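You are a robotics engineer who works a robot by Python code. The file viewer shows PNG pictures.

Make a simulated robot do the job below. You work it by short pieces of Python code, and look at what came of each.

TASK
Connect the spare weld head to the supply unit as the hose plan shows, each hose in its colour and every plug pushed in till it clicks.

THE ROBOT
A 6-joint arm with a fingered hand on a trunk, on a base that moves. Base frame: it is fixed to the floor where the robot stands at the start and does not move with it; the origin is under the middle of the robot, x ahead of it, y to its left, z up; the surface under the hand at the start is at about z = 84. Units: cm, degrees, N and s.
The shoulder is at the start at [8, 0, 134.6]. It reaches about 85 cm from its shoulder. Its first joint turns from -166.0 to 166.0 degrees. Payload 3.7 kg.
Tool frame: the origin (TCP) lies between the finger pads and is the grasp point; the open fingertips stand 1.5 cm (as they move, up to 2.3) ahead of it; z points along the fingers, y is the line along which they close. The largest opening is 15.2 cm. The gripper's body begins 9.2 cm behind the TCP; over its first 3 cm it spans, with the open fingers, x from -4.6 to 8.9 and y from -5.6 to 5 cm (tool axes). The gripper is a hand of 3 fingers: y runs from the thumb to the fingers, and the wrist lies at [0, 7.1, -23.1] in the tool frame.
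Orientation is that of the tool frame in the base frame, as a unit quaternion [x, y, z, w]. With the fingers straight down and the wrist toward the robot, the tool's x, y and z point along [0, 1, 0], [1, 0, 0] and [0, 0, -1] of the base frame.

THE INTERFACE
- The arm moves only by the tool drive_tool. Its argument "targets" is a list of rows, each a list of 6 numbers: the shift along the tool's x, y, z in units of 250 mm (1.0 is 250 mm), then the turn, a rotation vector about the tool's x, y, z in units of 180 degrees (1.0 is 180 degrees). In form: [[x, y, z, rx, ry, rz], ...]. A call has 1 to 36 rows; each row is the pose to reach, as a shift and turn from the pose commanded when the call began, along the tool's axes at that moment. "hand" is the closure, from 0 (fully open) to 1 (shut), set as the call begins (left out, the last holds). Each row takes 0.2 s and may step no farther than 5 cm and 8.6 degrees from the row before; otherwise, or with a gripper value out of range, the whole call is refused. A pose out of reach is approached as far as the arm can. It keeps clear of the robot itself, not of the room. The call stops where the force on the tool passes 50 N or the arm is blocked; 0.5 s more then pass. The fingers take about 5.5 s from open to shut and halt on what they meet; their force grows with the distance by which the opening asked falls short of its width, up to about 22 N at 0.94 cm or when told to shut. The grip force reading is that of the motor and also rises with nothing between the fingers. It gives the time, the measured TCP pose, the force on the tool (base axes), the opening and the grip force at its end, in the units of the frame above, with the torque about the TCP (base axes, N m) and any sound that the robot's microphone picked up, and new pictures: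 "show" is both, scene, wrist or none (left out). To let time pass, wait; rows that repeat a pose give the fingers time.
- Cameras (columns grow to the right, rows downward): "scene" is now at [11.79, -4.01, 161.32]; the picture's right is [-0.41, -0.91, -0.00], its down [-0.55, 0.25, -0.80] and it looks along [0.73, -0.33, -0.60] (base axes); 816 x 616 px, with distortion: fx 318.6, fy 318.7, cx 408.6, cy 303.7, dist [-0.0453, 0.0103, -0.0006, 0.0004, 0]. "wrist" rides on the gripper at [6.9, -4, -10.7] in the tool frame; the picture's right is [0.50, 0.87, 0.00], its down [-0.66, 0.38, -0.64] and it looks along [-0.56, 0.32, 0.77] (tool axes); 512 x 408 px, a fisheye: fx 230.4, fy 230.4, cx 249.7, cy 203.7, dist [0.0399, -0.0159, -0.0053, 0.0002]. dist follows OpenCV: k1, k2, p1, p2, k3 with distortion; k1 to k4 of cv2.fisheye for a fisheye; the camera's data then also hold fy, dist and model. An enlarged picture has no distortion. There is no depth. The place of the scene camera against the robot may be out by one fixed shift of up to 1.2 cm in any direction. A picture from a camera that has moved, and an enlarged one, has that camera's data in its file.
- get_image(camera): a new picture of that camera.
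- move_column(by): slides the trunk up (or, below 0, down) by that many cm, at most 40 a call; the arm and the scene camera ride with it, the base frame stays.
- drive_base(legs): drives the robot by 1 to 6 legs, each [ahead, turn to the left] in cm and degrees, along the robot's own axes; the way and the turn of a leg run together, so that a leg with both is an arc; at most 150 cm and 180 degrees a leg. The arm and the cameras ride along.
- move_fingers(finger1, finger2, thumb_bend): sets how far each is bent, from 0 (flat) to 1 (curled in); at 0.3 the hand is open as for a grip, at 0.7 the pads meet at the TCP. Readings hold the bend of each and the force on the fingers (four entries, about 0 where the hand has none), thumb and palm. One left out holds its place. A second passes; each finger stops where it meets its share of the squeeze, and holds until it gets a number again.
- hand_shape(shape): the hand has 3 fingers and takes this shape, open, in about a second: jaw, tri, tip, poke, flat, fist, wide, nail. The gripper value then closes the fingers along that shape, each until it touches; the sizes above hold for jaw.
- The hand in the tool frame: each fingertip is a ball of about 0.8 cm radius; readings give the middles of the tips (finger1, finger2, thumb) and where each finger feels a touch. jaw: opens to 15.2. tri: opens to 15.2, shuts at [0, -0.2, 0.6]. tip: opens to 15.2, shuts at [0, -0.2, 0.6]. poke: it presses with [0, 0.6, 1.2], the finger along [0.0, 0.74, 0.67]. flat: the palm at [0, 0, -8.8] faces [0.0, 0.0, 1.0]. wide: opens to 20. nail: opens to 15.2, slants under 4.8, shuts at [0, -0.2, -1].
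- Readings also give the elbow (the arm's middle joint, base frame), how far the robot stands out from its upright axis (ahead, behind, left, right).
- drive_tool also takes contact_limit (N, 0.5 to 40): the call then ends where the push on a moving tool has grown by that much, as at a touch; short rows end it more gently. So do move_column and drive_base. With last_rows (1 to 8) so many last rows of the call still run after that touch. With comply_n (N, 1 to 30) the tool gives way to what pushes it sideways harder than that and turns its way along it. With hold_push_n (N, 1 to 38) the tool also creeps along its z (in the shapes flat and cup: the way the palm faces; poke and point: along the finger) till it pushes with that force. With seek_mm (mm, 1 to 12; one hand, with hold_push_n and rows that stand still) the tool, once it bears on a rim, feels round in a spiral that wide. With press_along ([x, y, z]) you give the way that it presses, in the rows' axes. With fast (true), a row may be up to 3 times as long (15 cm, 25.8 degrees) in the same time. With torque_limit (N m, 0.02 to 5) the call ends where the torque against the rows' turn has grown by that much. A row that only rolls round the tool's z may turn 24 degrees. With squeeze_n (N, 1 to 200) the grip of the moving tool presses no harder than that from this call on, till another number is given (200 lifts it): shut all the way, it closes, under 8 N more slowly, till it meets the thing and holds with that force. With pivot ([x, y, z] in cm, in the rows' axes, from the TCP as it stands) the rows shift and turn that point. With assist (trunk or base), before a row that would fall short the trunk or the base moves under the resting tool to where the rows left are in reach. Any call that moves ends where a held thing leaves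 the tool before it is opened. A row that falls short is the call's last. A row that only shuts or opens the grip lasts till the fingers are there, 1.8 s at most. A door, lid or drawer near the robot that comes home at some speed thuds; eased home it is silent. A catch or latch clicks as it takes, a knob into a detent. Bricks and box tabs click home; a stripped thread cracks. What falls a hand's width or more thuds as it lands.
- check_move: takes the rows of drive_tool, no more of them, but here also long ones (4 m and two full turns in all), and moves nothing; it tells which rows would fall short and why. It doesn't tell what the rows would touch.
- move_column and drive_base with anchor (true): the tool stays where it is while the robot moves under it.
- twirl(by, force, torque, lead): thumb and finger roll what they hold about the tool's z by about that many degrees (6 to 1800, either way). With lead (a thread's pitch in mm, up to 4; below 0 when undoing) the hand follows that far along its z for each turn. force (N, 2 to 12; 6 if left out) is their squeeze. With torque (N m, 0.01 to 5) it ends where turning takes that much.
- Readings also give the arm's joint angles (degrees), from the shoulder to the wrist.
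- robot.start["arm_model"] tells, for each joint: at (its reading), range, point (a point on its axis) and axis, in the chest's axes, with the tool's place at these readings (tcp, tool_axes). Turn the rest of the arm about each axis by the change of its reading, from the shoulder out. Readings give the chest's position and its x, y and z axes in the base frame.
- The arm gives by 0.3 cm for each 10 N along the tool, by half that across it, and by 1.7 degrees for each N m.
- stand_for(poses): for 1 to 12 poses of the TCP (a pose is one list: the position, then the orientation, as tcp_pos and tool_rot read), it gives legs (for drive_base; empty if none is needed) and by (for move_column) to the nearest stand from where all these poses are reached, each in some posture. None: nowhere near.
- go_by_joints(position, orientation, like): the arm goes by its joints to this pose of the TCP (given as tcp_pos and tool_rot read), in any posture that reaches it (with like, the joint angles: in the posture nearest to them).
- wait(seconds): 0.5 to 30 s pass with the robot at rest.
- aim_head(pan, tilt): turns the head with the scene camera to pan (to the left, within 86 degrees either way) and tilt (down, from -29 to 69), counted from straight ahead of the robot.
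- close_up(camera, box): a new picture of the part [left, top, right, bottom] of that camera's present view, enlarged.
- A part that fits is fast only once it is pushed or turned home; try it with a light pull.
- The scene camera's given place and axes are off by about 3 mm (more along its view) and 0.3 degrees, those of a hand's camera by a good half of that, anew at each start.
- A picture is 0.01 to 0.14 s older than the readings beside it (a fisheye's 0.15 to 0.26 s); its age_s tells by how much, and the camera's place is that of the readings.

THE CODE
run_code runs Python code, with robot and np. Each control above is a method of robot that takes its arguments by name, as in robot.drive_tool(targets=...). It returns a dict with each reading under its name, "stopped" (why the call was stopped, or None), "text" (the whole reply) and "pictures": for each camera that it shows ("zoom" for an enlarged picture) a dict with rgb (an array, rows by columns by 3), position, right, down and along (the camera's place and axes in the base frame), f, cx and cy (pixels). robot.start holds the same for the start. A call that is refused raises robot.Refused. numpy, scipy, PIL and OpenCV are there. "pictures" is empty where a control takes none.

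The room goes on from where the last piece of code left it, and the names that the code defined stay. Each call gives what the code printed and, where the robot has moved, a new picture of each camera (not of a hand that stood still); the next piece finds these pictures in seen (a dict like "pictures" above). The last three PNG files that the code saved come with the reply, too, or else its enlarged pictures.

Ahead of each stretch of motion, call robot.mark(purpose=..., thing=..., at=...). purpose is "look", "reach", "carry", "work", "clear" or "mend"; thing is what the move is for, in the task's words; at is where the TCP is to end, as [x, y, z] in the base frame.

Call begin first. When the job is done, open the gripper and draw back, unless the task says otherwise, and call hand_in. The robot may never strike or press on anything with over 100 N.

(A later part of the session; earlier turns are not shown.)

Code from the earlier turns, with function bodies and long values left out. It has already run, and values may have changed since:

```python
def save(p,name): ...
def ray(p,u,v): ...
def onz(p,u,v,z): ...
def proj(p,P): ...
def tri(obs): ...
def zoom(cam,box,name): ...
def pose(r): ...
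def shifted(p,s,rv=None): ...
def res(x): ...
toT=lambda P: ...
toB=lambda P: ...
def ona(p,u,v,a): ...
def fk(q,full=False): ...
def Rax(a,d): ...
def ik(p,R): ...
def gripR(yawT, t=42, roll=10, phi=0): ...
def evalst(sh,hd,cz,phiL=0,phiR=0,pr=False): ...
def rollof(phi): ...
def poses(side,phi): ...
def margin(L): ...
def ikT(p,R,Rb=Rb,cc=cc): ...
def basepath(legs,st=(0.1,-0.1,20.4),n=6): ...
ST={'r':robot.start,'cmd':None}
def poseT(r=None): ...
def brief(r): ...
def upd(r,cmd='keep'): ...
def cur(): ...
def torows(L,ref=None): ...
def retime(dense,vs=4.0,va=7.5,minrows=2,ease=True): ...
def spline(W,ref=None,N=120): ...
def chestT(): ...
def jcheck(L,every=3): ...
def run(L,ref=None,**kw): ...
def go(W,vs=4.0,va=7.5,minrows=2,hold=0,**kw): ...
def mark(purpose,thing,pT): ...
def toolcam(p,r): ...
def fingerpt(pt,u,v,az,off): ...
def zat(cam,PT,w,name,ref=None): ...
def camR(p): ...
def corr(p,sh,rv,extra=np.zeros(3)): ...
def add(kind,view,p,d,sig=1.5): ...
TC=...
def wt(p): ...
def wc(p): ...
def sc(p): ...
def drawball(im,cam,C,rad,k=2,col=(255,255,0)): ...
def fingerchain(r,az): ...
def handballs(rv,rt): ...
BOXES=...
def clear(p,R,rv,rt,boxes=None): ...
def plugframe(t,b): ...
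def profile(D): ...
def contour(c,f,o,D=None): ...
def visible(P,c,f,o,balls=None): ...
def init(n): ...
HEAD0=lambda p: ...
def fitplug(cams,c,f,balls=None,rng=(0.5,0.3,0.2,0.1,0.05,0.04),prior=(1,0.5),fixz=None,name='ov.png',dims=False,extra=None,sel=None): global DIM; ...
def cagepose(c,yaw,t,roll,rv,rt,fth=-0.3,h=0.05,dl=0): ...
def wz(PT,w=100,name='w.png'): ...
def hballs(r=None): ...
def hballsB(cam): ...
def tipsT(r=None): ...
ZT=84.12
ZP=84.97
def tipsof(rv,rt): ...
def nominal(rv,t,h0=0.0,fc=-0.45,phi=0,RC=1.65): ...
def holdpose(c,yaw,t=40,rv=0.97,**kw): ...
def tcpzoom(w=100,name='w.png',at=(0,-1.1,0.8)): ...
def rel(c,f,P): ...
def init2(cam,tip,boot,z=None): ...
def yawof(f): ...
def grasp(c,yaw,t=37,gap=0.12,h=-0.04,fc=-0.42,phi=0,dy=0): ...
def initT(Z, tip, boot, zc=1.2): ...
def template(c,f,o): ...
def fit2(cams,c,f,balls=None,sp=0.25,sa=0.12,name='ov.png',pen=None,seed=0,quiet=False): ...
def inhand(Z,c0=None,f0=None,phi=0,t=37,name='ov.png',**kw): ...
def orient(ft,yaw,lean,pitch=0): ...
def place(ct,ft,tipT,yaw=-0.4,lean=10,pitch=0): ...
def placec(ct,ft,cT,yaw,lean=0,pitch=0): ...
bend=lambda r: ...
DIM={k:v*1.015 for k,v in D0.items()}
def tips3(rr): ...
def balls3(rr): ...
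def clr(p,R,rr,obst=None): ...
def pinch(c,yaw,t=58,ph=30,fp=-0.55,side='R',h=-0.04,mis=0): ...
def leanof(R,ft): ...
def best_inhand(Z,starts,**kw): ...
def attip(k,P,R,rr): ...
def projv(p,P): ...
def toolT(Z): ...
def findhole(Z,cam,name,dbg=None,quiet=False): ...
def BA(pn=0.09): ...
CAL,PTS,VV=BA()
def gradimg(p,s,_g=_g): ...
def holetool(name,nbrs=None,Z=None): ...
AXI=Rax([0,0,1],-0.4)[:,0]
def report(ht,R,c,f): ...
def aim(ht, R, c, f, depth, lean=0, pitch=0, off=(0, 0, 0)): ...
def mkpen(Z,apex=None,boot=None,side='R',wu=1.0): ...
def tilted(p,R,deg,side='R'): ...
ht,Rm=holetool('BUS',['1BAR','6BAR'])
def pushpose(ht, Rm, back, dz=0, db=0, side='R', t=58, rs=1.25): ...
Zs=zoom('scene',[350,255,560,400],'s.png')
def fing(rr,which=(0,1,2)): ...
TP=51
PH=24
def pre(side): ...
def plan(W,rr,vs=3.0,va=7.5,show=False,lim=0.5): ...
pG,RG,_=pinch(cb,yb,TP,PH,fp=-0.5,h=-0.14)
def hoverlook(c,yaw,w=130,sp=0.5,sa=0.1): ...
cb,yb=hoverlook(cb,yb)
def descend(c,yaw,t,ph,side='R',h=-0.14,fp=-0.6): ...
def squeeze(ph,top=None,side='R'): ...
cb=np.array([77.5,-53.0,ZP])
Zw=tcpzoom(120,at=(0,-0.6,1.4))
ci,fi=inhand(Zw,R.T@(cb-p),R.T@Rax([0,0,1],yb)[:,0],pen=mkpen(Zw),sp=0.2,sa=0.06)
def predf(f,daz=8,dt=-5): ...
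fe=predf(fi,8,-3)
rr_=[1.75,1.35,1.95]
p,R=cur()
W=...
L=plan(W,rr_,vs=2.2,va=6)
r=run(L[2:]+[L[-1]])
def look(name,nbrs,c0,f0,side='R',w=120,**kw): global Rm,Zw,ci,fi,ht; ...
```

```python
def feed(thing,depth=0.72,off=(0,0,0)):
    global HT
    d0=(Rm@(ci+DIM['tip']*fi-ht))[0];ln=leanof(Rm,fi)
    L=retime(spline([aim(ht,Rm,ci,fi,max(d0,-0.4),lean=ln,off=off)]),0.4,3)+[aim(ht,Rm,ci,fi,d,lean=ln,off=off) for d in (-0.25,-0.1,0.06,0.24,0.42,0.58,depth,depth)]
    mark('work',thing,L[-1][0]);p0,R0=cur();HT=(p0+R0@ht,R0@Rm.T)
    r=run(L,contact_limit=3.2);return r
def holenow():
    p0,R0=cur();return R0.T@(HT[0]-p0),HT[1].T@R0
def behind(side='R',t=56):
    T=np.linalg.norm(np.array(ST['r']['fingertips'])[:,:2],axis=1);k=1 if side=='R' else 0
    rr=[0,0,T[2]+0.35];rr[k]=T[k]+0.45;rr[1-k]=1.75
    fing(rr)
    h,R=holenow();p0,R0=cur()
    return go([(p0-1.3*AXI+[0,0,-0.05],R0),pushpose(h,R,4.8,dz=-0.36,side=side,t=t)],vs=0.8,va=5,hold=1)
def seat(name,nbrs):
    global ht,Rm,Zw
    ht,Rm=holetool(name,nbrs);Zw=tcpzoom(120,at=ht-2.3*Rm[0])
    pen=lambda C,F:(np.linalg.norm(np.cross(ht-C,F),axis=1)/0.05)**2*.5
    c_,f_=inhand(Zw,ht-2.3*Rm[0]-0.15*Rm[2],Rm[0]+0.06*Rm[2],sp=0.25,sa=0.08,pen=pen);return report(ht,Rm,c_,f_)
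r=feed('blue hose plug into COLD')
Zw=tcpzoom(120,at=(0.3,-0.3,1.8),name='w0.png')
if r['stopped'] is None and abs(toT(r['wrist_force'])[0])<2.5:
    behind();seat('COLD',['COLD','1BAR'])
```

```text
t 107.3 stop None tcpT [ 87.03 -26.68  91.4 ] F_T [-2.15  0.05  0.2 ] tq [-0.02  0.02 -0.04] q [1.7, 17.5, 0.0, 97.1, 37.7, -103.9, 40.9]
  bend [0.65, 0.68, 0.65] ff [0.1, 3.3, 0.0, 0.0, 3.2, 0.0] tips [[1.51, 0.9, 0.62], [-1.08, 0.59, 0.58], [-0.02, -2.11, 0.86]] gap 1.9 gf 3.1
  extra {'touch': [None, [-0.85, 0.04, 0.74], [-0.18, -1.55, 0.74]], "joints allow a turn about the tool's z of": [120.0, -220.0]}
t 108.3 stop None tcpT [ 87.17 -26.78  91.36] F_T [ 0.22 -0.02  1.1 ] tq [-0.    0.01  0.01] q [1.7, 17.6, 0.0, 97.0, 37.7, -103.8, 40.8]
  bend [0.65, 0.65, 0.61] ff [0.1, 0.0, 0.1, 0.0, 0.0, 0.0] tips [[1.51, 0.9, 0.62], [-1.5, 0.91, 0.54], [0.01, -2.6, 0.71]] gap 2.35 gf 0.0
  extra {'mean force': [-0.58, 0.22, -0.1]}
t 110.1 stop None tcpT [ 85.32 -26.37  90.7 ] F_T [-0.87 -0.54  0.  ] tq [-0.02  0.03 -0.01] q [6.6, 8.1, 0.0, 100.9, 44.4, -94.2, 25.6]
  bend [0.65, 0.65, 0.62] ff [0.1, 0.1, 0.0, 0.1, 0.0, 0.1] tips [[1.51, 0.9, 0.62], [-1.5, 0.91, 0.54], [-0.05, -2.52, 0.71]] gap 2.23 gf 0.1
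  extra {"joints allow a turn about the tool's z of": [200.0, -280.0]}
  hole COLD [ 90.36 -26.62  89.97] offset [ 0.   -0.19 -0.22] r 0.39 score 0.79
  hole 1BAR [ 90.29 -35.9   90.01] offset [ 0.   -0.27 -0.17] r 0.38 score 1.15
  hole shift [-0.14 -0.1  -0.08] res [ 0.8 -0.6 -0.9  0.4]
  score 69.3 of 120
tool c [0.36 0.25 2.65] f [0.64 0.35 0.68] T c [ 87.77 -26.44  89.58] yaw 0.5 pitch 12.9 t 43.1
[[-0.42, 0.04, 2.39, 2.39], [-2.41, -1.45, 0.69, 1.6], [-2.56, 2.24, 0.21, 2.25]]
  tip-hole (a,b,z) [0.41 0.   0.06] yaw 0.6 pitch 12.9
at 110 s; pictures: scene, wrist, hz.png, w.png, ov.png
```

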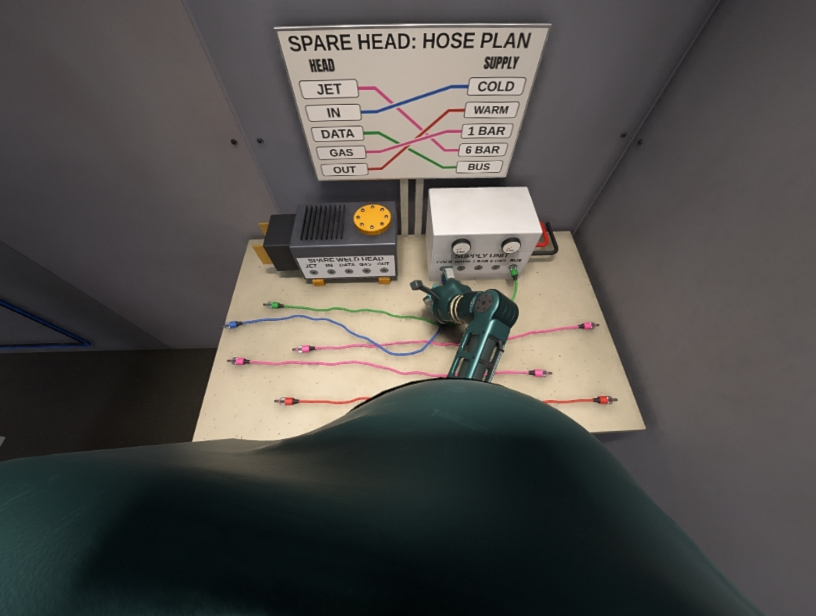

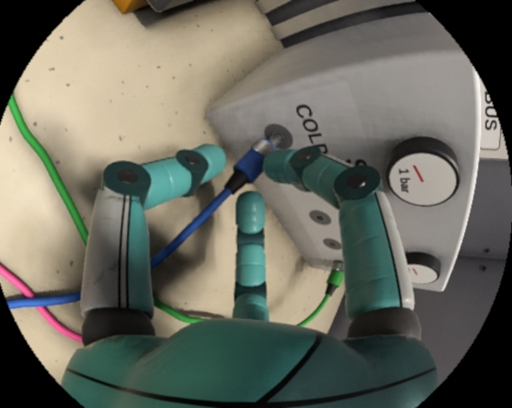

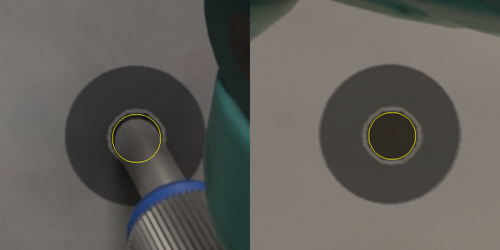

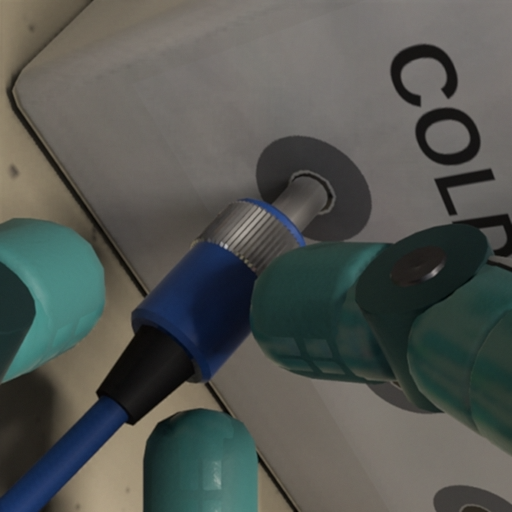

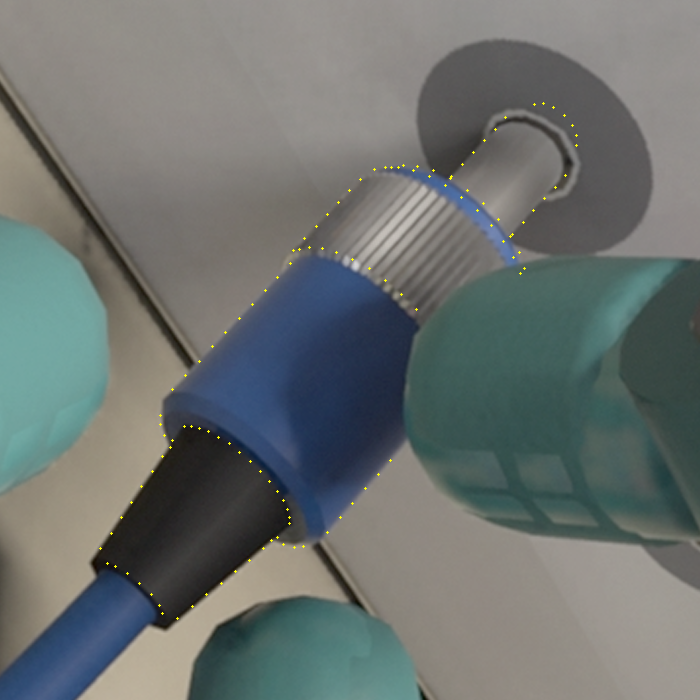

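```python
def seat(name,nbrs):
    global ht,Rm,Zw,cs,fs
    ht,Rm=holetool(name,nbrs);Zw=tcpzoom(120,at=ht-2.3*Rm[0])
    pen=lambda C,F:(np.linalg.norm(np.cross(ht-C,F),axis=1)/0.05)**2*.5
    cs,fs=inhand(Zw,ht-2.4*Rm[0]-0.3*Rm[2],Rm[0]+0.12*Rm[2],sp=0.3,sa=0.1,pen=pen);return report(ht,Rm,cs,fs)
def home(side='R',t=56,last=2.2,dzf=-0.12):
    B=Rm@(cs-2.45*fs-ht);print('  boot',B);dist=np.linalg.norm(B)
    pp=lambda b,z,y=0:pushpose(ht,Rm,b,dz=z,db=y,side=side,t=t)
    P0_=pp(-B[0],B[2]-0.1,B[1]);L=[]
    n=max(2,int(np.ceil(abs(B[2])/0.25)))
    for k in range(1,n+1):
        s=k/n;z=(B[2]-.1)*(1-s)+dzf*s;d=dist-0.5*s;L.append(pp(np.sqrt(d*d-z*z),z,B[1]*(1-s)))
    L+=[pp(b,dzf) for b in np.linspace(dist-0.5,last,int((dist-0.5-last)/0.2)+2)[1:]];L+=[L[-1]]
    if np.linalg.norm(P0_[0]-cur()[0])>0.13: go([P0_],vs=0.4,hold=1)
    k=1 if side=='R' else 0;fing([1.08]*3,which=(k,2))
    tcpzoom(120,at=(0.3,0.1,2.2),name='w0.png')
    r=run(L,contact_limit=26);tcpzoom(120,at=(0.3,0.1,2.2),name='w1.png');return r
def tug():
    p,R=cur();F=-toT(ST['r']['wrist_force'])[0];d=0.065*F+0.5
    r=run([(p-x*d*AXI,R) for x in (.35,.7,.9,1,1,1)]);tcpzoom(120,at=(0.3,0.1,2.2),name='w2.png');return r
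e=seat('COLD',['COLD','1BAR'])
assert e[0]>0.25
r=home()
if r.get('heard'): tug()
```

```text
hole COLD [ 90.36 -26.62  89.97] offset [ 0.   -0.19 -0.22] r 0.39 score 0.79
  hole 1BAR [ 90.29 -35.9   90.01] offset [ 0.   -0.27 -0.17] r 0.38 score 1.15
  hole shift [-0.14 -0.1  -0.08] res [ 0.8 -0.6 -0.9  0.4]
  score 70.9 of 120
tool c [0.36 0.25 2.65] f [0.64 0.35 0.69] T c [ 87.77 -26.44  89.58] yaw 0.6 pitch 12.8 t 43.2
[[-0.43, 0.04, 2.39, 2.39], [-2.41, -1.45, 0.68, 1.6], [-2.55, 2.24, 0.2, 2.25]]
  tip-hole (a,b,z) [0.41 0.01 0.06] yaw 0.7 pitch 12.7
  boot [-4.9  -0.06 -1.15]
t 111.2 stop None tcpT [ 85.11 -26.48  89.75] F_T [ 0.22 -0.02  0.8 ] tq [-0.01  0.03  0.01] q [7.0, 8.0, 0.0, 99.1, 45.0, -93.5, 23.8]
  bend [0.65, 0.65, 0.62] ff [0.1, 0.1, 0.0, 0.0, 0.1, 0.0] tips [[1.51, 0.9, 0.62], [-1.5, 0.91, 0.54], [-0.05, -2.52, 0.71]] gap 2.23 gf 0.1
  extra {"joints allow a turn about the tool's z of": [140.0, -210.0]}
t 112.5 stop None tcpT [ 85.07 -26.47  89.75] F_T [-0.5  -0.08  0.5 ] tq [ 0.01 -0.03 -0.01] q [7.0, 8.0, 0.0, 99.1, 45.0, -93.5, 23.9]
  bend [0.65, 0.67, 0.68] ff [0.0, 1.0, 0.0, 0.1, 0.9, 0.0] tips [[1.51, 0.9, 0.62], [-1.15, 0.69, 0.67], [0.01, -1.31, 0.67]] gap 1.2 gf 0.7
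  extra {'mean force': [-0.08, -0.17, -0.11], 'touch': [None, [-0.64, 0.12, 0.67], [-0.39, -0.68, 0.78]]}
t 116.4 stop None tcpT [ 86.89 -26.58  90.96] F_T [-18.04  -0.84   1.1 ] tq [-0.02  0.17 -0.02] q [5.5, 11.6, 0.0, 96.9, 44.4, -94.1, 26.4]
  bend [0.65, 0.67, 0.67] ff [0.1, 11.6, 0.0, 0.0, 7.3, 0.0] tips [[1.51, 0.9, 0.62], [-1.21, 0.77, 0.59], [0.04, -1.31, 0.62]] gap 1.19 gf 9.9
  extra {'touch': [None, [-0.83, 0.5, 1.01], [0.04, -0.95, 0.99]], "joints allow a turn about the tool's z of": [200.0, -280.0], 'heard': 'snap'}
t 117.6 stop None tcpT [ 86.29 -26.51  90.9 ] F_T [ 1.09 -0.34  0.5 ] tq [-0.03 -0.04 -0.02] q [6.3, 9.8, 0.0, 99.0, 44.9, -94.3, 25.6]
  bend [0.65, 0.67, 0.66] ff [0.0, 0.9, 0.1, 0.0, 0.6, 0.0] tips [[1.51, 0.9, 0.62], [-1.22, 0.8, 0.71], [-0.02, -1.3, 0.57]] gap 1.19 gf 0.6
  extra {'mean force': [0.6, -0.62, 0.05], 'touch': [None, [-0.79, 0.13, 0.73], [-0.38, -0.63, 0.6]], "joints allow a turn about the tool's z of": [200.0, -280.0]}
at 118 s; pictures: scene, wrist, w0.png, w1.png, w2.png
```

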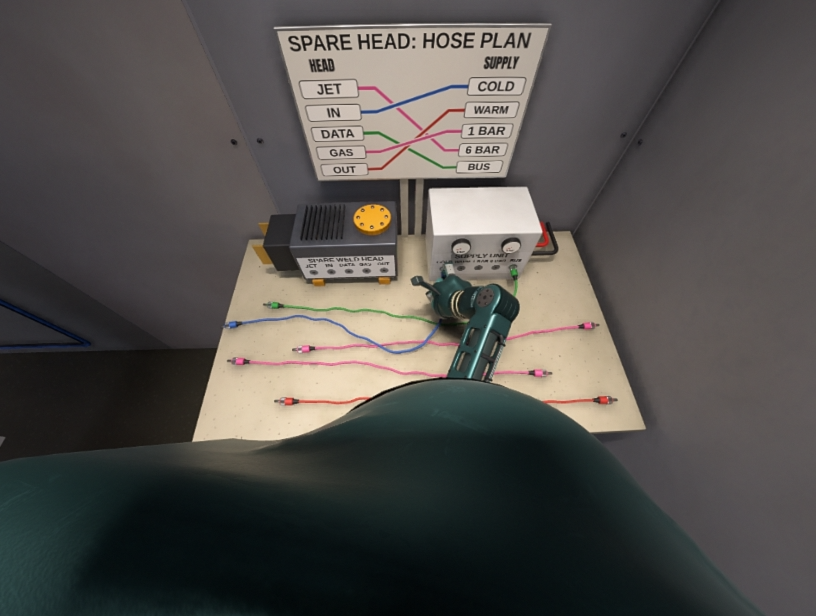

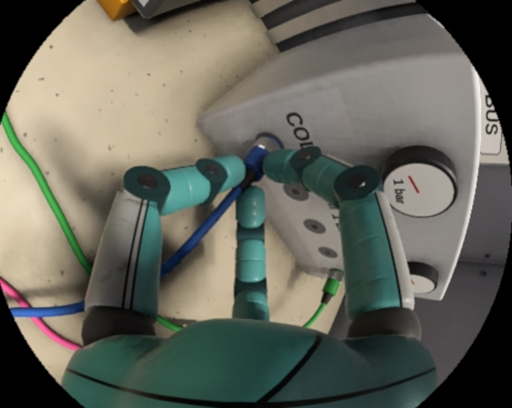

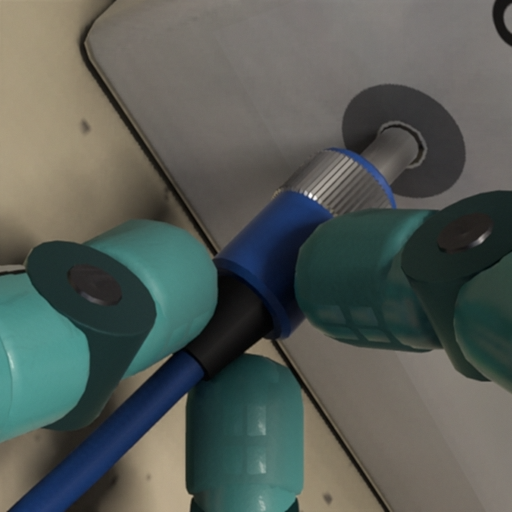

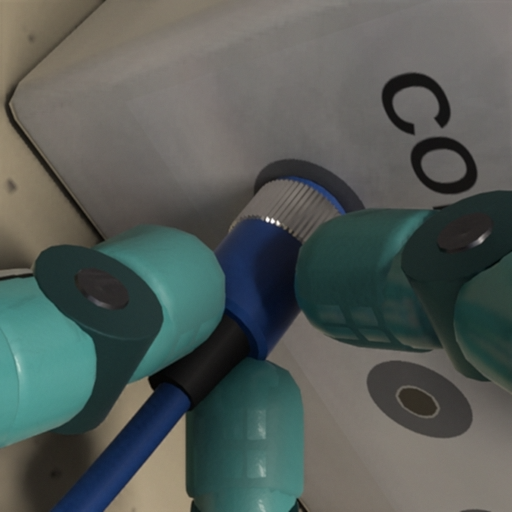

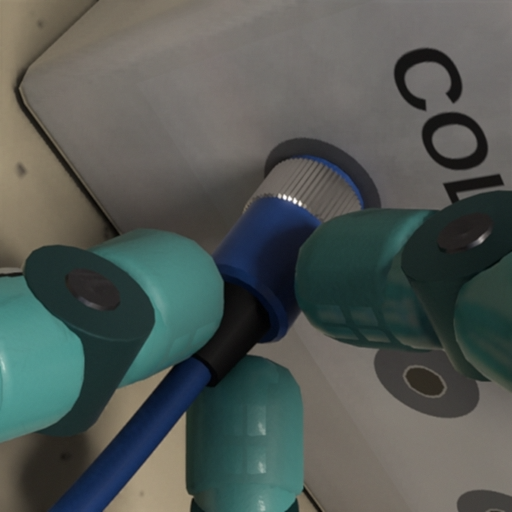

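```python
def sceneplug(u,v,yaw,name='ovs.png',sa=0.25):
    Z=zoom('scene',[u-40,v-30,u+40,v+30],'s.png');S=robot.get_image(camera='scene')['pictures']['scene']
    pen=lambda C,F:((C[:,2]-ZP)/0.03)**2*.5+(F[:,2]/0.02)**2*.5
    c,f=fit2([sc(Z)],onz(sc(S),u,v,ZP),toB(Rax([0,0,1],yaw)[:,0]),sp=0.4,sa=sa,pen=pen,name=name);print(toT(c),yawof(toT(f)));return toT(c),yawof(toT(f))
cp,yp=sceneplug(588,325,-88)
TP=53;PH=26
def pre(side,top=1.45): return [top,1.8,2.25] if side=='R' else [1.8,top,2.25]
pG,RG,_=pinch(cp,yp,TP,PH,fp=-0.5,h=-0.1)
p,R=cur()
W=[(p+[-1.2,0,2.8],R),(np.array([80,-36,96]),pinch(cp,-35,TP,PH)[1]),(np.array([75,-55,93]),pinch(cp,yp+12,TP,PH)[1]),(pG+[0,0.3,3.5],RG),(pG+[0,0,1.6],RG)]
L=plan(W,pre('R'),vs=3.0);assert ST['ok']
mark('clear','blue hose plug in COLD',W[0][0]);fing(pre('R'))
mark('reach','first pink hose, supply-side plug',pG)
r=run(L+[L[-1]])
def hoverlook(c,yaw,w=130,sp=0.5,sa=0.1):
    p,R=poseT();ct=R.T@(c-p);Z=tcpzoom(w,at=ct);p,R=toolT(Z)
    pen=lambda C,F:((C@R[2]+p[2]-ZP)/0.15)**2*.5+((F@R[2])/0.02)**2*.5
    ct,ft=inhand(Z,R.T@(c-p),R.T@Rax([0,0,1],yaw)[:,0],sp=sp,sa=sa,pen=pen)
    p0,R0=cur();o=p0+R0@TC['position'];cn=p0+R0@ct;cn=o+(cn-o)*(ZP-0.05-o[2])/(cn[2]-o[2])
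    print('  plug (command frame)',cn,'yaw',round(yawof(R0@ft),1));cn[2]=ZP;ST['Z']=Z
    return cn,yawof(R0@ft)
cp,yp=hoverlook(cp,yp)
```

```text
score 100.1 of 142
[ 74.67 -62.8   84.97] -86.54569618147039
rows 19 box ['supply', 2.4, 14] row 0 table 1.45 q4 120.0 q5 9.0 45.0 q6 -100.0 -52.0 q7 27.0 87.0 D 51.6 elbow 101 dq 8.0
t 118.7 stop None tcpT [ 86.25 -26.52  90.9 ] F_T [-0.58 -0.75  0.  ] tq [-0.02 -0.04  0.  ] q [6.3, 9.8, 0.0, 99.1, 44.9, -94.3, 25.7]
  bend [0.66, 0.64, 0.62] ff [0.0, 0.0, 0.1, 0.1, 0.1, 0.0] tips [[1.38, 0.86, 0.56], [-1.66, 0.8, 0.65], [-0.02, -2.28, 0.6]] gap 1.85 gf 0.0
  extra {'mean force': [0.17, -0.08, 0.01]}
t 122.9 stop None tcpT [ 74.41 -62.23  87.56] F_T [ 0.39 -0.18 -0.5 ] tq [ 0.01  0.04 -0.04] q [24.6, 20.4, 0.0, 77.5, 10.3, -52.2, 85.3]
  bend [0.66, 0.64, 0.62] ff [0.0, 0.0, 0.1, 0.0, 0.0, 0.1] tips [[1.38, 0.86, 0.56], [-1.66, 0.8, 0.65], [-0.02, -2.28, 0.6]] gap 1.86 gf 0.0
  extra {"joints allow a turn about the tool's z of": [40.0, -290.0]}
  score 72.8 of 115
tool c [-1.58 -1.    2.14] f [0.51 0.28 0.81] T c [ 74.65 -62.8   84.78] yaw -87.7 pitch -1.2 t 54.2
[[0.76, -0.35, 3.75, 3.76], [-0.75, -1.67, 1.46, 2.21], [-0.8, 1.82, 1.59, 2.41]]
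  plug (command frame) [ 74.67 -62.9   84.92] yaw -87.9
at 123 s; pictures: scene, wrist, ovs.png, w.png, ov.png
```

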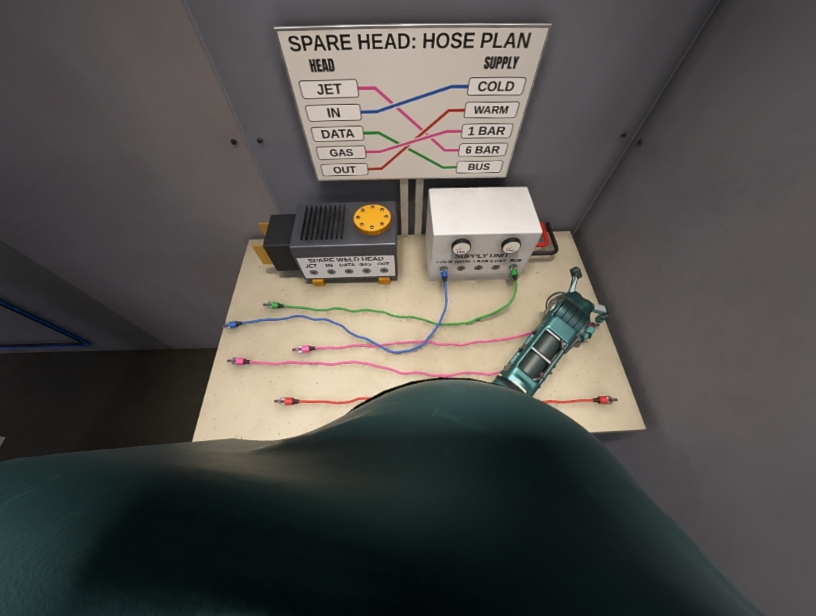

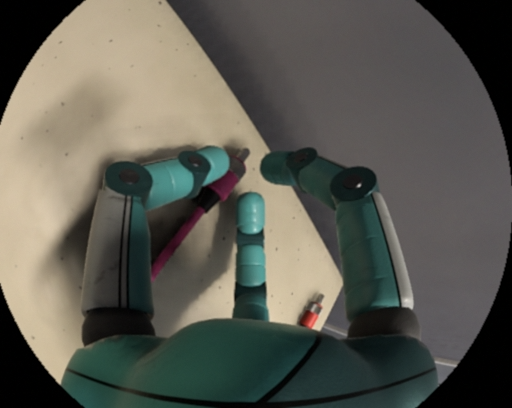

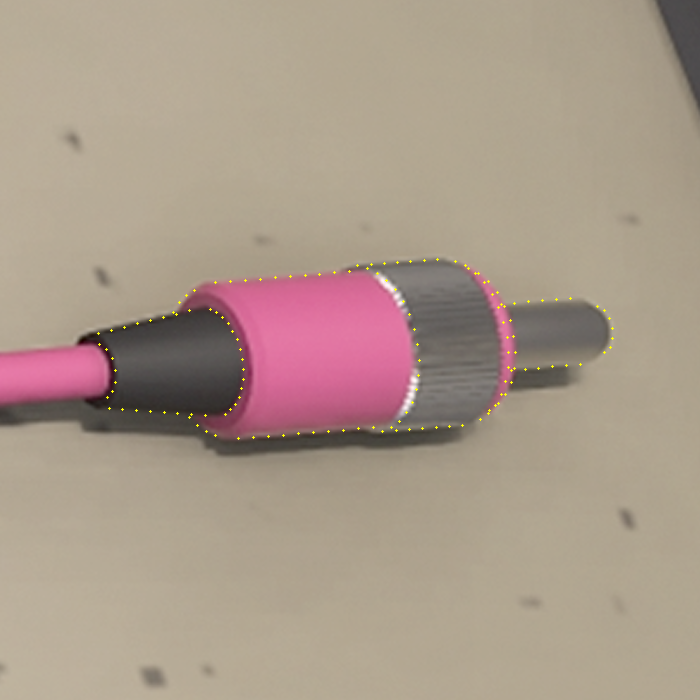

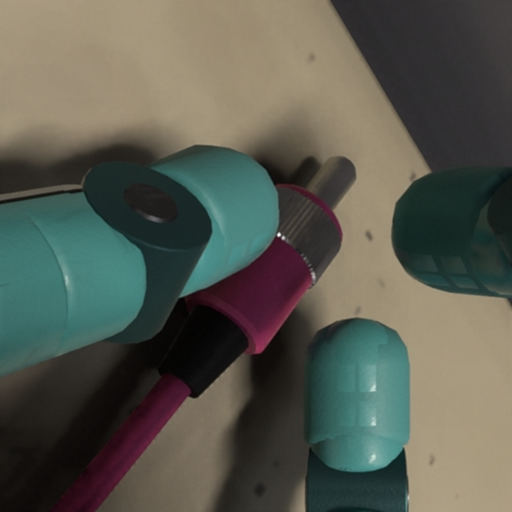

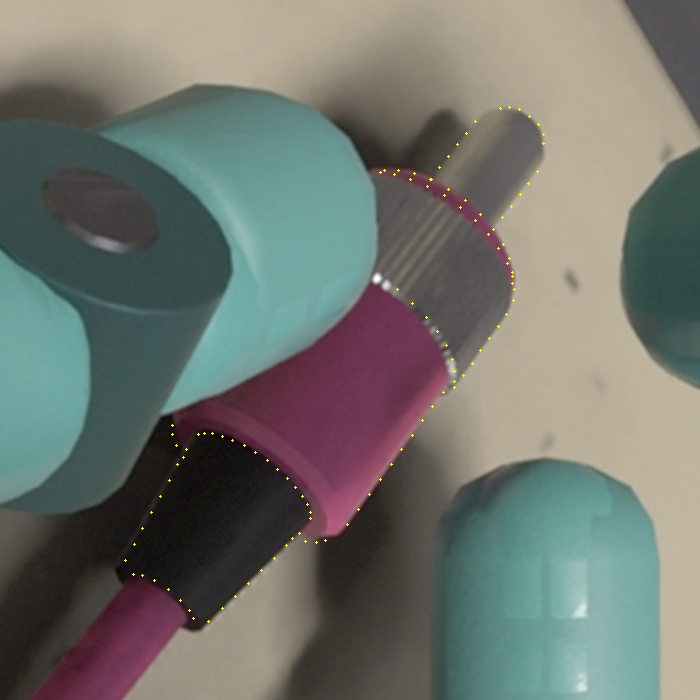

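```python
def addplug(n):
    a,b,z=PTS[n];BOXES['plug'+n]=([a-3.05,b-.85,z-.85],[a,b+.85,z+.85]);BOXES['boot'+n]=([a-4.3,b-.45,z-.45],[a,b+.45,z+.45])
addplug('BUS');addplug('COLD')
def pick(c,yaw,t,ph,side='R',top=None,h=-0.1,fp=-0.42):
    global Zw,ci,fi
    r=descend(c,yaw,t,ph,side=side,h=h,fp=fp);r=squeeze(ph,top=top,side=side)
    p,R=poseT();Zw=tcpzoom(120,at=R.T@(c-p),name='w0.png')
    ci,fi=inhand(Zw,R.T@(c-p),R.T@Rax([0,0,1],yaw)[:,0],pen=mkpen(Zw,side=side),sp=0.2,sa=0.06,name='ov0.png')
    q=rel(R@ci,R@fi,np.array(r['fingertips'])@R.T);k=1 if side=='R' else 0
    return r['finger forces'][k]>1 and (q[k,2]+q[2,2])/2<0.2 and min(q[k,0],q[2,0])>-1.15
def carry(L,side='R'):
    p,R=cur();k=1 if side=='R' else 0
    r=run([(p+[0,0,0.3],R)]+L+[L[-1]])
    assert r['stopped'] is None and r['finger forces'][k]>1.5
assert pick(cp,yp,TP,PH)
fe=predf(fi,7,-4);rr_=[1.6,1.4,1.95];p,R=cur()
W=[(p+[0,0.1,1.8],R),placec(ci,fi,[73,-60,91],-60,0),placec(ci,fi,[74,-51,94],-35,3),placec(ci,fe,[80,-41.5,93],-14,5),place(ci,fe,PTS['6BAR']+[-2.5,0,0.5],lean=5),place(ci,fe,PTS['6BAR']+[-1.1,0,0],lean=5)]
L=plan(W,rr_,vs=2.2,va=6);assert ST['ok']
mark('carry','first pink hose plug to 6 BAR',W[-1][0]);carry(L)
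look('6BAR',['WARM','1BAR','6BAR'],ci,fe)
```

```text
t 124.6 stop None tcpT [ 74.44 -62.54  86.07] F_T [-0.57  0.11  3.6 ] tq [-0.01  0.01  0.  ] q [24.1, 21.0, 0.0, 73.2, 9.3, -48.1, 86.7]
  bend [0.66, 0.64, 0.62] ff [0.0, 1.6, 0.0, 0.1, 1.6, 0.1] tips [[1.38, 0.86, 0.56], [-1.74, 1.03, 0.67], [-0.02, -2.28, 0.6]] gap 1.84 gf 1.5
  extra {'touch': [None, [-2.53, 0.99, 1.07], [-0.5, -2.41, 1.59]], "joints allow a turn about the tool's z of": [40.0, -130.0]}
t 125.9 stop None tcpT [ 74.36 -62.46  86.01] F_T [-0.7  -0.69  2.8 ] tq [-0.01 -0.01  0.  ] q [24.1, 21.0, 0.0, 73.1, 9.3, -48.2, 86.7]
  bend [0.66, 0.66, 0.62] ff [0.0, 1.1, 0.0, 0.0, 3.4, 0.1] tips [[1.38, 0.86, 0.56], [-1.25, 0.66, 0.76], [0.06, -2.12, 0.54]] gap 1.69 gf 2.3
  extra {'mean force': [0.19, 0.04, 2.6], 'touch': [None, [-1.05, 0.1, 0.61], [-0.41, -2.02, 1.18]]}
  score 78.0 of 124
tool c [-0.22 -0.7   0.94] f [0.59 0.11 0.8 ] T c [ 74.91 -62.88  85.04] yaw -78.9 pitch -1.4 t 53.4
[[0.81, -0.84, 1.94, 2.12], [-0.59, -1.6, -0.17, 1.61], [-0.32, 1.47, -0.06, 1.47]]
rows 20 box ['bootBUS', 1.42, 27] row 19 table 0.85 q4 109.0 q5 9.0 50.0 q6 -107.0 -50.0 q7 23.0 87.0 D 52.4 elbow 102 dq 9.0
t 130.7 stop None tcpT [ 85.92 -40.65  91.12] F_T [-0.07  0.19  0.2 ] tq [-0.   -0.02 -0.01] q [21.6, 24.1, 0.0, 81.1, 46.9, -102.6, 23.6]
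  bend [0.66, 0.65, 0.64] ff [0.0, 2.0, 0.0, 0.1, 2.1, 0.1] tips [[1.38, 0.86, 0.56], [-1.37, 0.81, 0.75], [-0.03, -1.93, 0.62]] gap 1.5 gf 2.0
  extra {'touch': [None, [-1.05, 0.2, 0.65], [-0.27, -1.26, 0.64]], "joints allow a turn about the tool's z of": [130.0, -200.0]}
  hole WARM [ 90.32 -31.11  90.4 ] offset [ 0.   -0.08  0.21] r 0.37 score 1.12
  hole 1BAR [ 90.29 -35.6   90.42] offset [0.   0.03 0.24] r 0.37 score 1.14
  hole 6BAR [ 90.25 -40.09  90.42] offset [0.   0.14 0.24] r 0.37 score 1.17
  hole shift [ 0.21 -0.01 -0.02] res [ 0.1 -0.6 -0.2  0.3 -0.   0.4]
  score 63.7 of 116
tool c [-0.27 -0.47  1.13] f [0.7  0.25 0.67] T c [ 86.52 -40.38  90.05] yaw -1.1 pitch 7.4 t 41.9
[[1.11, -0.58, 1.8, 1.89], [-0.7, -1.58, -0.02, 1.58], [-0.55, 1.46, 0.11, 1.47]]
  tip-hole (a,b,z) [-0.88 -0.09  0.24] yaw -1.1 pitch 7.4
at 131 s; pictures: scene, wrist, hz.png, w.png, ov.png
```

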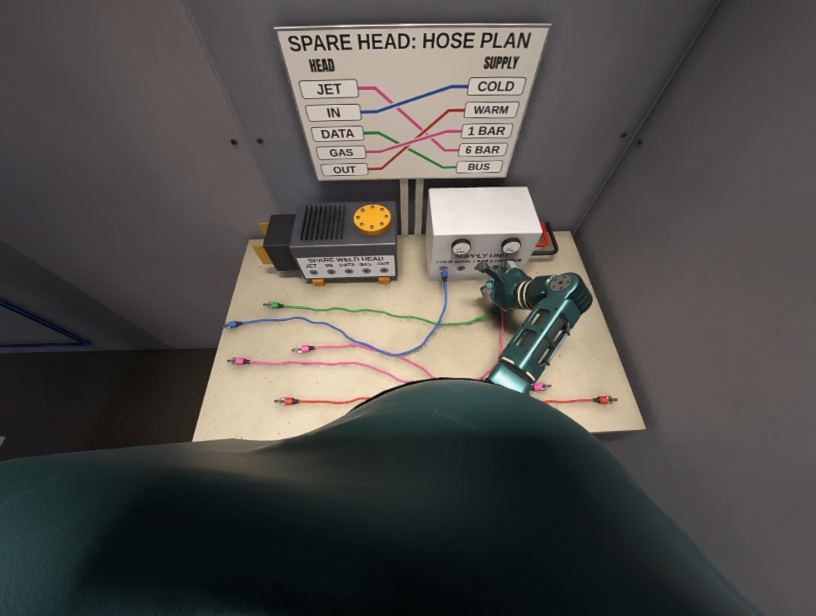

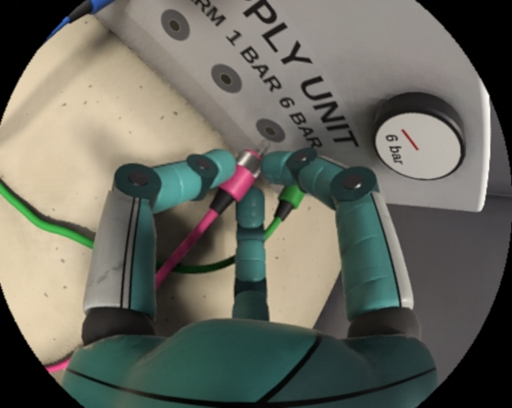

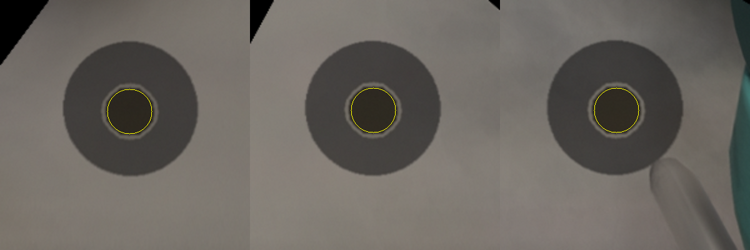

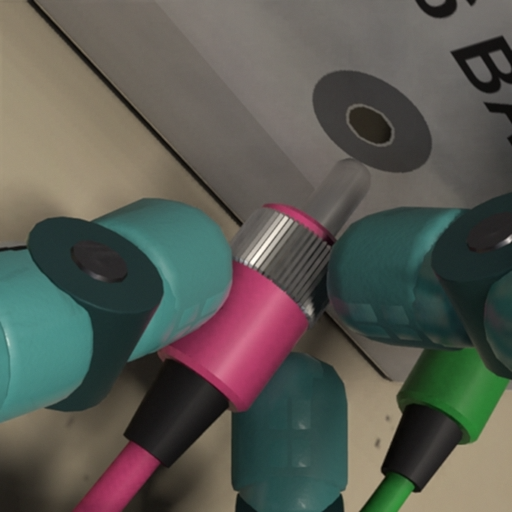

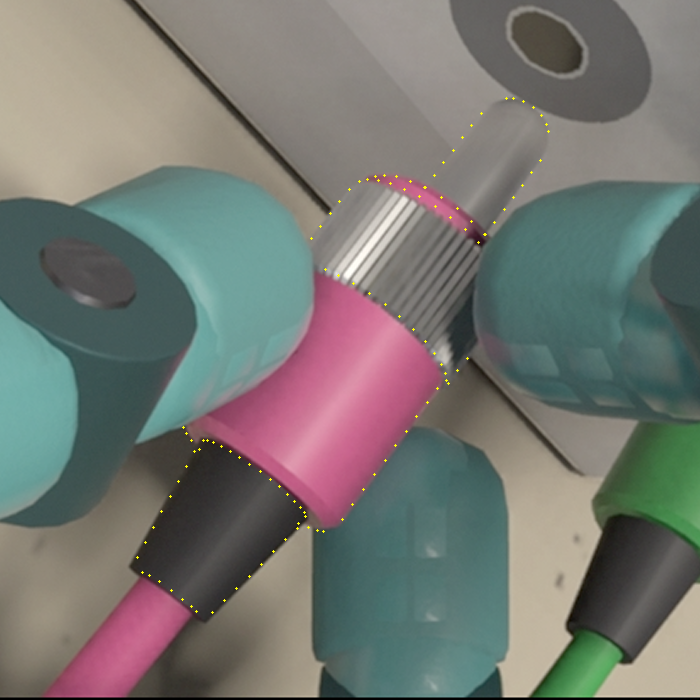

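```python
fing([0,1.0,1.72],which=(1,2))
look('6BAR',['WARM','1BAR','6BAR'],ci,fi)
def feedrows(depth=0.98,off=(0,0,0),side='R',maxp=7.5):
    F=Rm@fi;pt=float(np.clip(np.degrees(np.arcsin(F[2])),0,maxp));ln=leanof(Rm,fi);d0=(Rm@(ci+DIM['tip']*fi-ht))[0]
    T=np.array(ST['r']['fingertips']);lever=(ci+DIM['tip']*fi-(T[1 if side=='R' else 0]+T[2])/2)@fi;up=lever*np.sin(np.radians(pt))
    A_=lambda d:aim(ht,Rm,ci,fi,d,lean=ln,pitch=pt,off=np.array(off)+[0,0,up*np.clip((d-0.2)/0.5,0,1)])
    return retime(spline([A_(max(d0,-0.4))]),0.4,3)+[A_(d) for d in (-0.25,-0.1,0.06,0.22,0.38,0.54,0.7,0.85,depth,depth)]
L=feedrows();rr_=np.linalg.norm(np.array(ST['r']['fingertips'])[:,:2],axis=1);print(clr(*L[-1],rr_))
```

```text
t 131.6 stop None tcpT [ 85.9  -40.65  91.16] F_T [-1.22  0.4  -0.5 ] tq [0.   0.   0.01] q [21.7, 24.0, 0.0, 81.3, 46.9, -102.6, 23.7]
  bend [0.66, 0.66, 0.66] ff [0.1, 5.3, 0.0, 0.1, 5.3, 0.1] tips [[1.38, 0.86, 0.56], [-1.33, 0.74, 0.74], [0.01, -1.78, 0.71]] gap 1.42 gf 5.6
  extra {'mean force': [0.04, 0.06, -0.13], 'touch': [None, [-0.94, 0.21, 0.63], [-0.29, -1.27, 0.76]]}
  hole WARM [ 90.32 -31.    90.27] offset [0.   0.03 0.09] r 0.37 score 1.13
  hole 1BAR [ 90.29 -35.57  90.29] offset [0.   0.06 0.11] r 0.37 score 1.14
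  hole 6BAR [ 90.25 -40.13  90.3 ] offset [0.   0.1  0.11] r 0.37 score 1.18
  hole shift [0.07 0.04 0.02] res [ 0.4 -0.5 -0.1  0.2 -0.3  0.2]
  score 57.0 of 105
tool c [-0.28 -0.43  1.25] f [0.69 0.3  0.66] T c [ 86.58 -40.43  90.02] yaw -3.6 pitch 8.1 t 41.3
[[1.08, -0.5, 1.86, 1.93], [-0.71, -1.49, 0.07, 1.49], [-0.56, 1.36, 0.2, 1.37]]
  tip-hole (a,b,z) [-0.68 -0.33  0.19] yaw -3.7 pitch 8.1
['gauge2', 0.13, 7, 5.46]
at 132 s; pictures: scene, wrist, hz.png, w.png, ov.png
```

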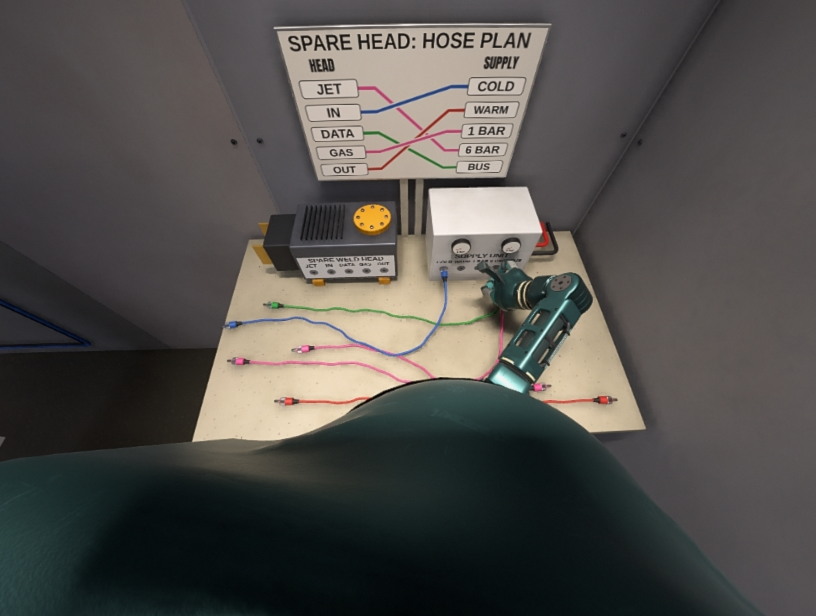

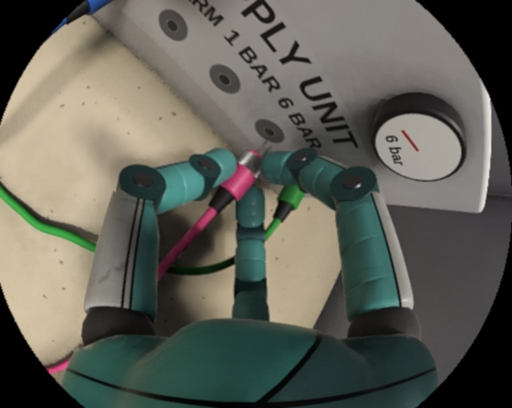

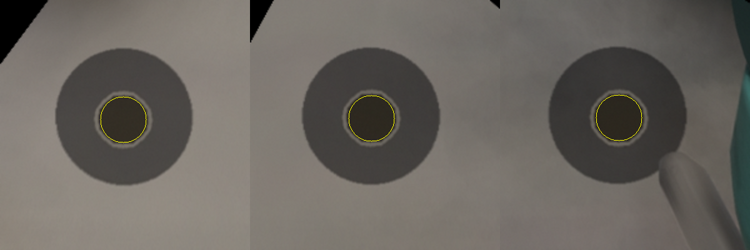

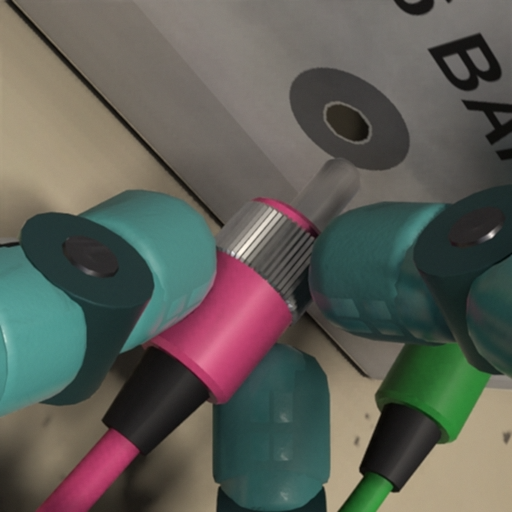

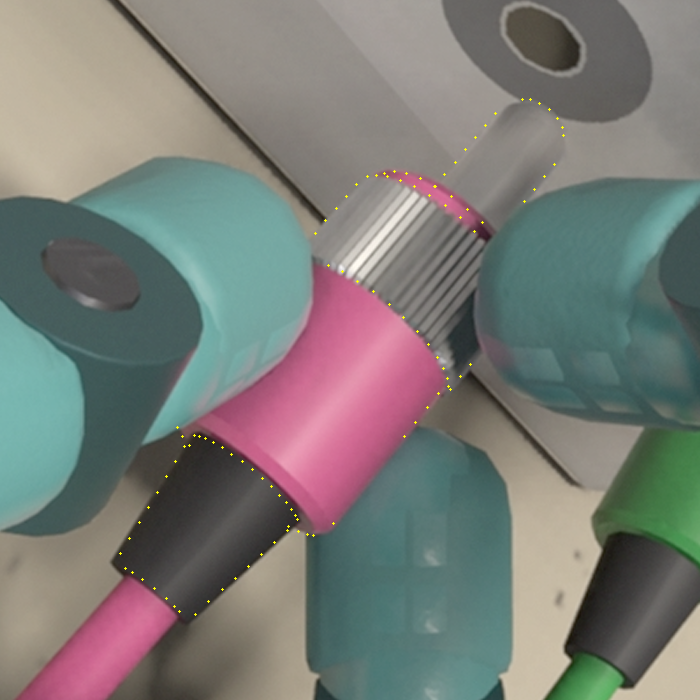

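```python
def feed(thing,side='R',**kw):
    global HT,Zw,cs,fs
    L=feedrows(side=side,**kw);mark('work',thing,L[-1][0]);p0,R0=cur();HT=(p0+R0@ht,R0@Rm.T)
    r=run(L,contact_limit=7)
    h,R=holenow();Zw=tcpzoom(120,at=ci+0.5*fi,name='w0.png');F=-toT(r['wrist_force'])[0]
    h=h+0.06*F*R[0]
    cs,fs=inhand(Zw,ci-0.1*fi,(fi+R[0])/2,sp=0.2,sa=0.08,pen=mkpen(Zw,side=side),name='ov0.png');e=report(h,R,cs,fs)
    return r['stopped'] is None and e[0]>0.45 and np.hypot(e[1],e[2])<0.4
ok=feed('first pink hose plug into 6 BAR',depth=0.95)
if ok:
    behind();e=seat('6BAR',['WARM','1BAR'])
```

```text
t 134.5 stop None tcpT [ 87.4  -40.46  91.41] F_T [-3.51 -0.88  0.  ] tq [0.01 0.   0.03] q [20.7, 28.0, 0.0, 75.6, 46.6, -103.6, 21.0]
  bend [0.66, 0.66, 0.65] ff [0.0, 3.8, 0.0, 0.0, 4.0, 0.0] tips [[1.38, 0.86, 0.56], [-1.3, 0.76, 0.82], [-0.03, -1.68, 0.64]] gap 1.36 gf 3.5
  extra {'touch': [None, [-1.07, 0.24, 0.77], [-0.28, -1.21, 0.64]], "joints allow a turn about the tool's z of": [140.0, -190.0]}
  score 60.1 of 102
tool c [-0.73 -0.52  0.9 ] f [0.65 0.31 0.69] T c [ 87.49 -40.29  90.16] yaw -1.4 pitch 4.7 t 44.0
[[1.56, -0.37, 1.97, 2.01], [-0.03, -1.4, 0.06, 1.4], [-0.08, 1.34, 0.3, 1.38]]
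  tip-hole (a,b,z) [ 0.19 -0.17  0.22] yaw -1.7 pitch 4.8
at 135 s; pictures: scene, wrist, w0.png, ov0.png
```

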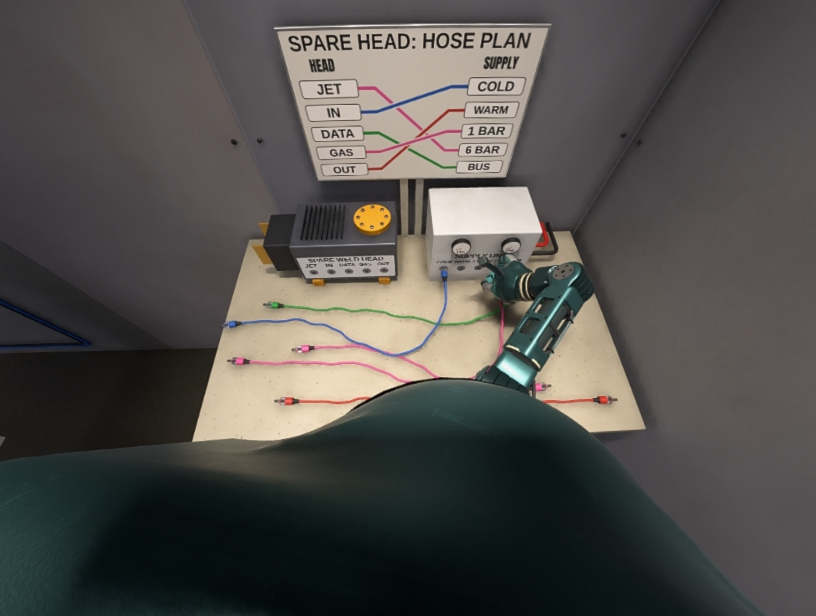

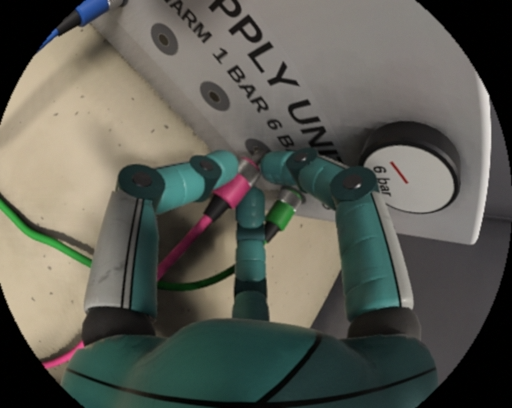

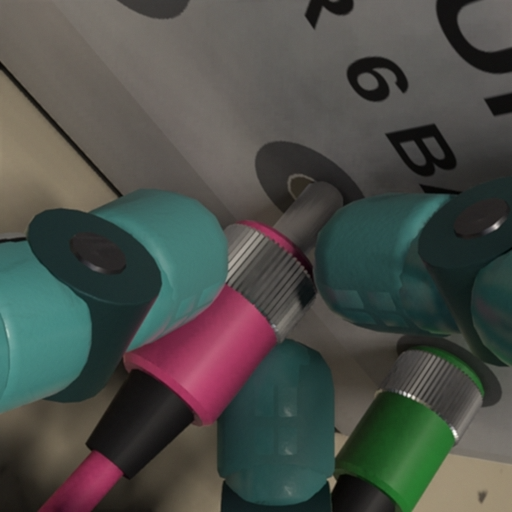

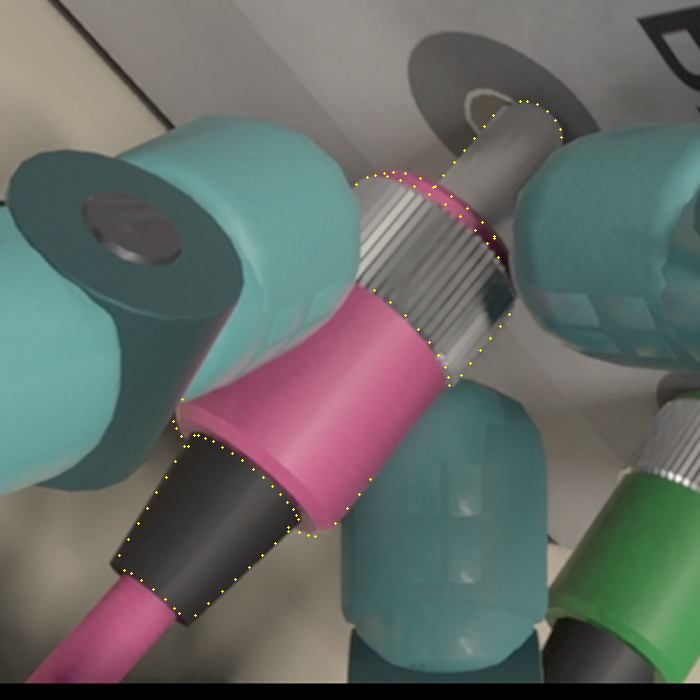

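```python
ht,Rm=holetool('6BAR',['WARM','1BAR'])
Zw=tcpzoom(110,at=cs+0.7*fs)
pen0=mkpen(Zw,wu=0)
ci,fi=inhand(Zw,cs,fs,sp=0.15,sa=0.05,pen=pen0);report(ht,Rm,ci,fi)
pen=lambda C,F:(((C+DIM['tip']*F-ht)@Rm[0]-0.04)/0.02)**2*.5
ci,fi=inhand(Zw,cs,fs,sp=0.15,sa=0.05,pen=pen,name='ov1.png');report(ht,Rm,ci,fi)
print(projv(wt(Zw),ht[None]))
```

```text
hole WARM [ 90.32 -31.04  90.01] offset [ 0.   -0.01 -0.17] r 0.38 score 1.13
  hole 1BAR [ 90.29 -35.7   90.06] offset [ 0.   -0.07 -0.12] r 0.38 score 1.13
  hole shift [-0.08 -0.05 -0.02] res [ 0.8 -0.5 -0.6  0.2]
  score 62.9 of 102
tool c [-0.83 -0.53  0.92] f [0.63 0.33 0.7 ] T c [ 87.45 -40.32  90.07] yaw -3.4 pitch 4.1 t 44.6
[[1.6, -0.29, 2.07, 2.09], [0.06, -1.37, 0.14, 1.38], [-0.08, 1.37, 0.38, 1.42]]
  tip-hole (a,b,z) [ 0.24 -0.27  0.16] yaw -3.5 pitch 4.2
  score 55.3 of 108
tool c [-0.68 -0.63  0.6 ] f [0.53 0.35 0.77] T c [ 87.27 -40.17  90.35] yaw -6.5 pitch -2.0 t 50.3
[[1.59, -0.34, 1.96, 1.99], [0.32, -1.49, -0.12, 1.5], [0.01, 1.23, 0.1, 1.24]]
  tip-hole (a,b,z) [ 0.06 -0.29  0.13] yaw -6.7 pitch -1.8
[[325.26 165.48]]
at 139 s; pictures: w.png, ov.png, ov1.png
```

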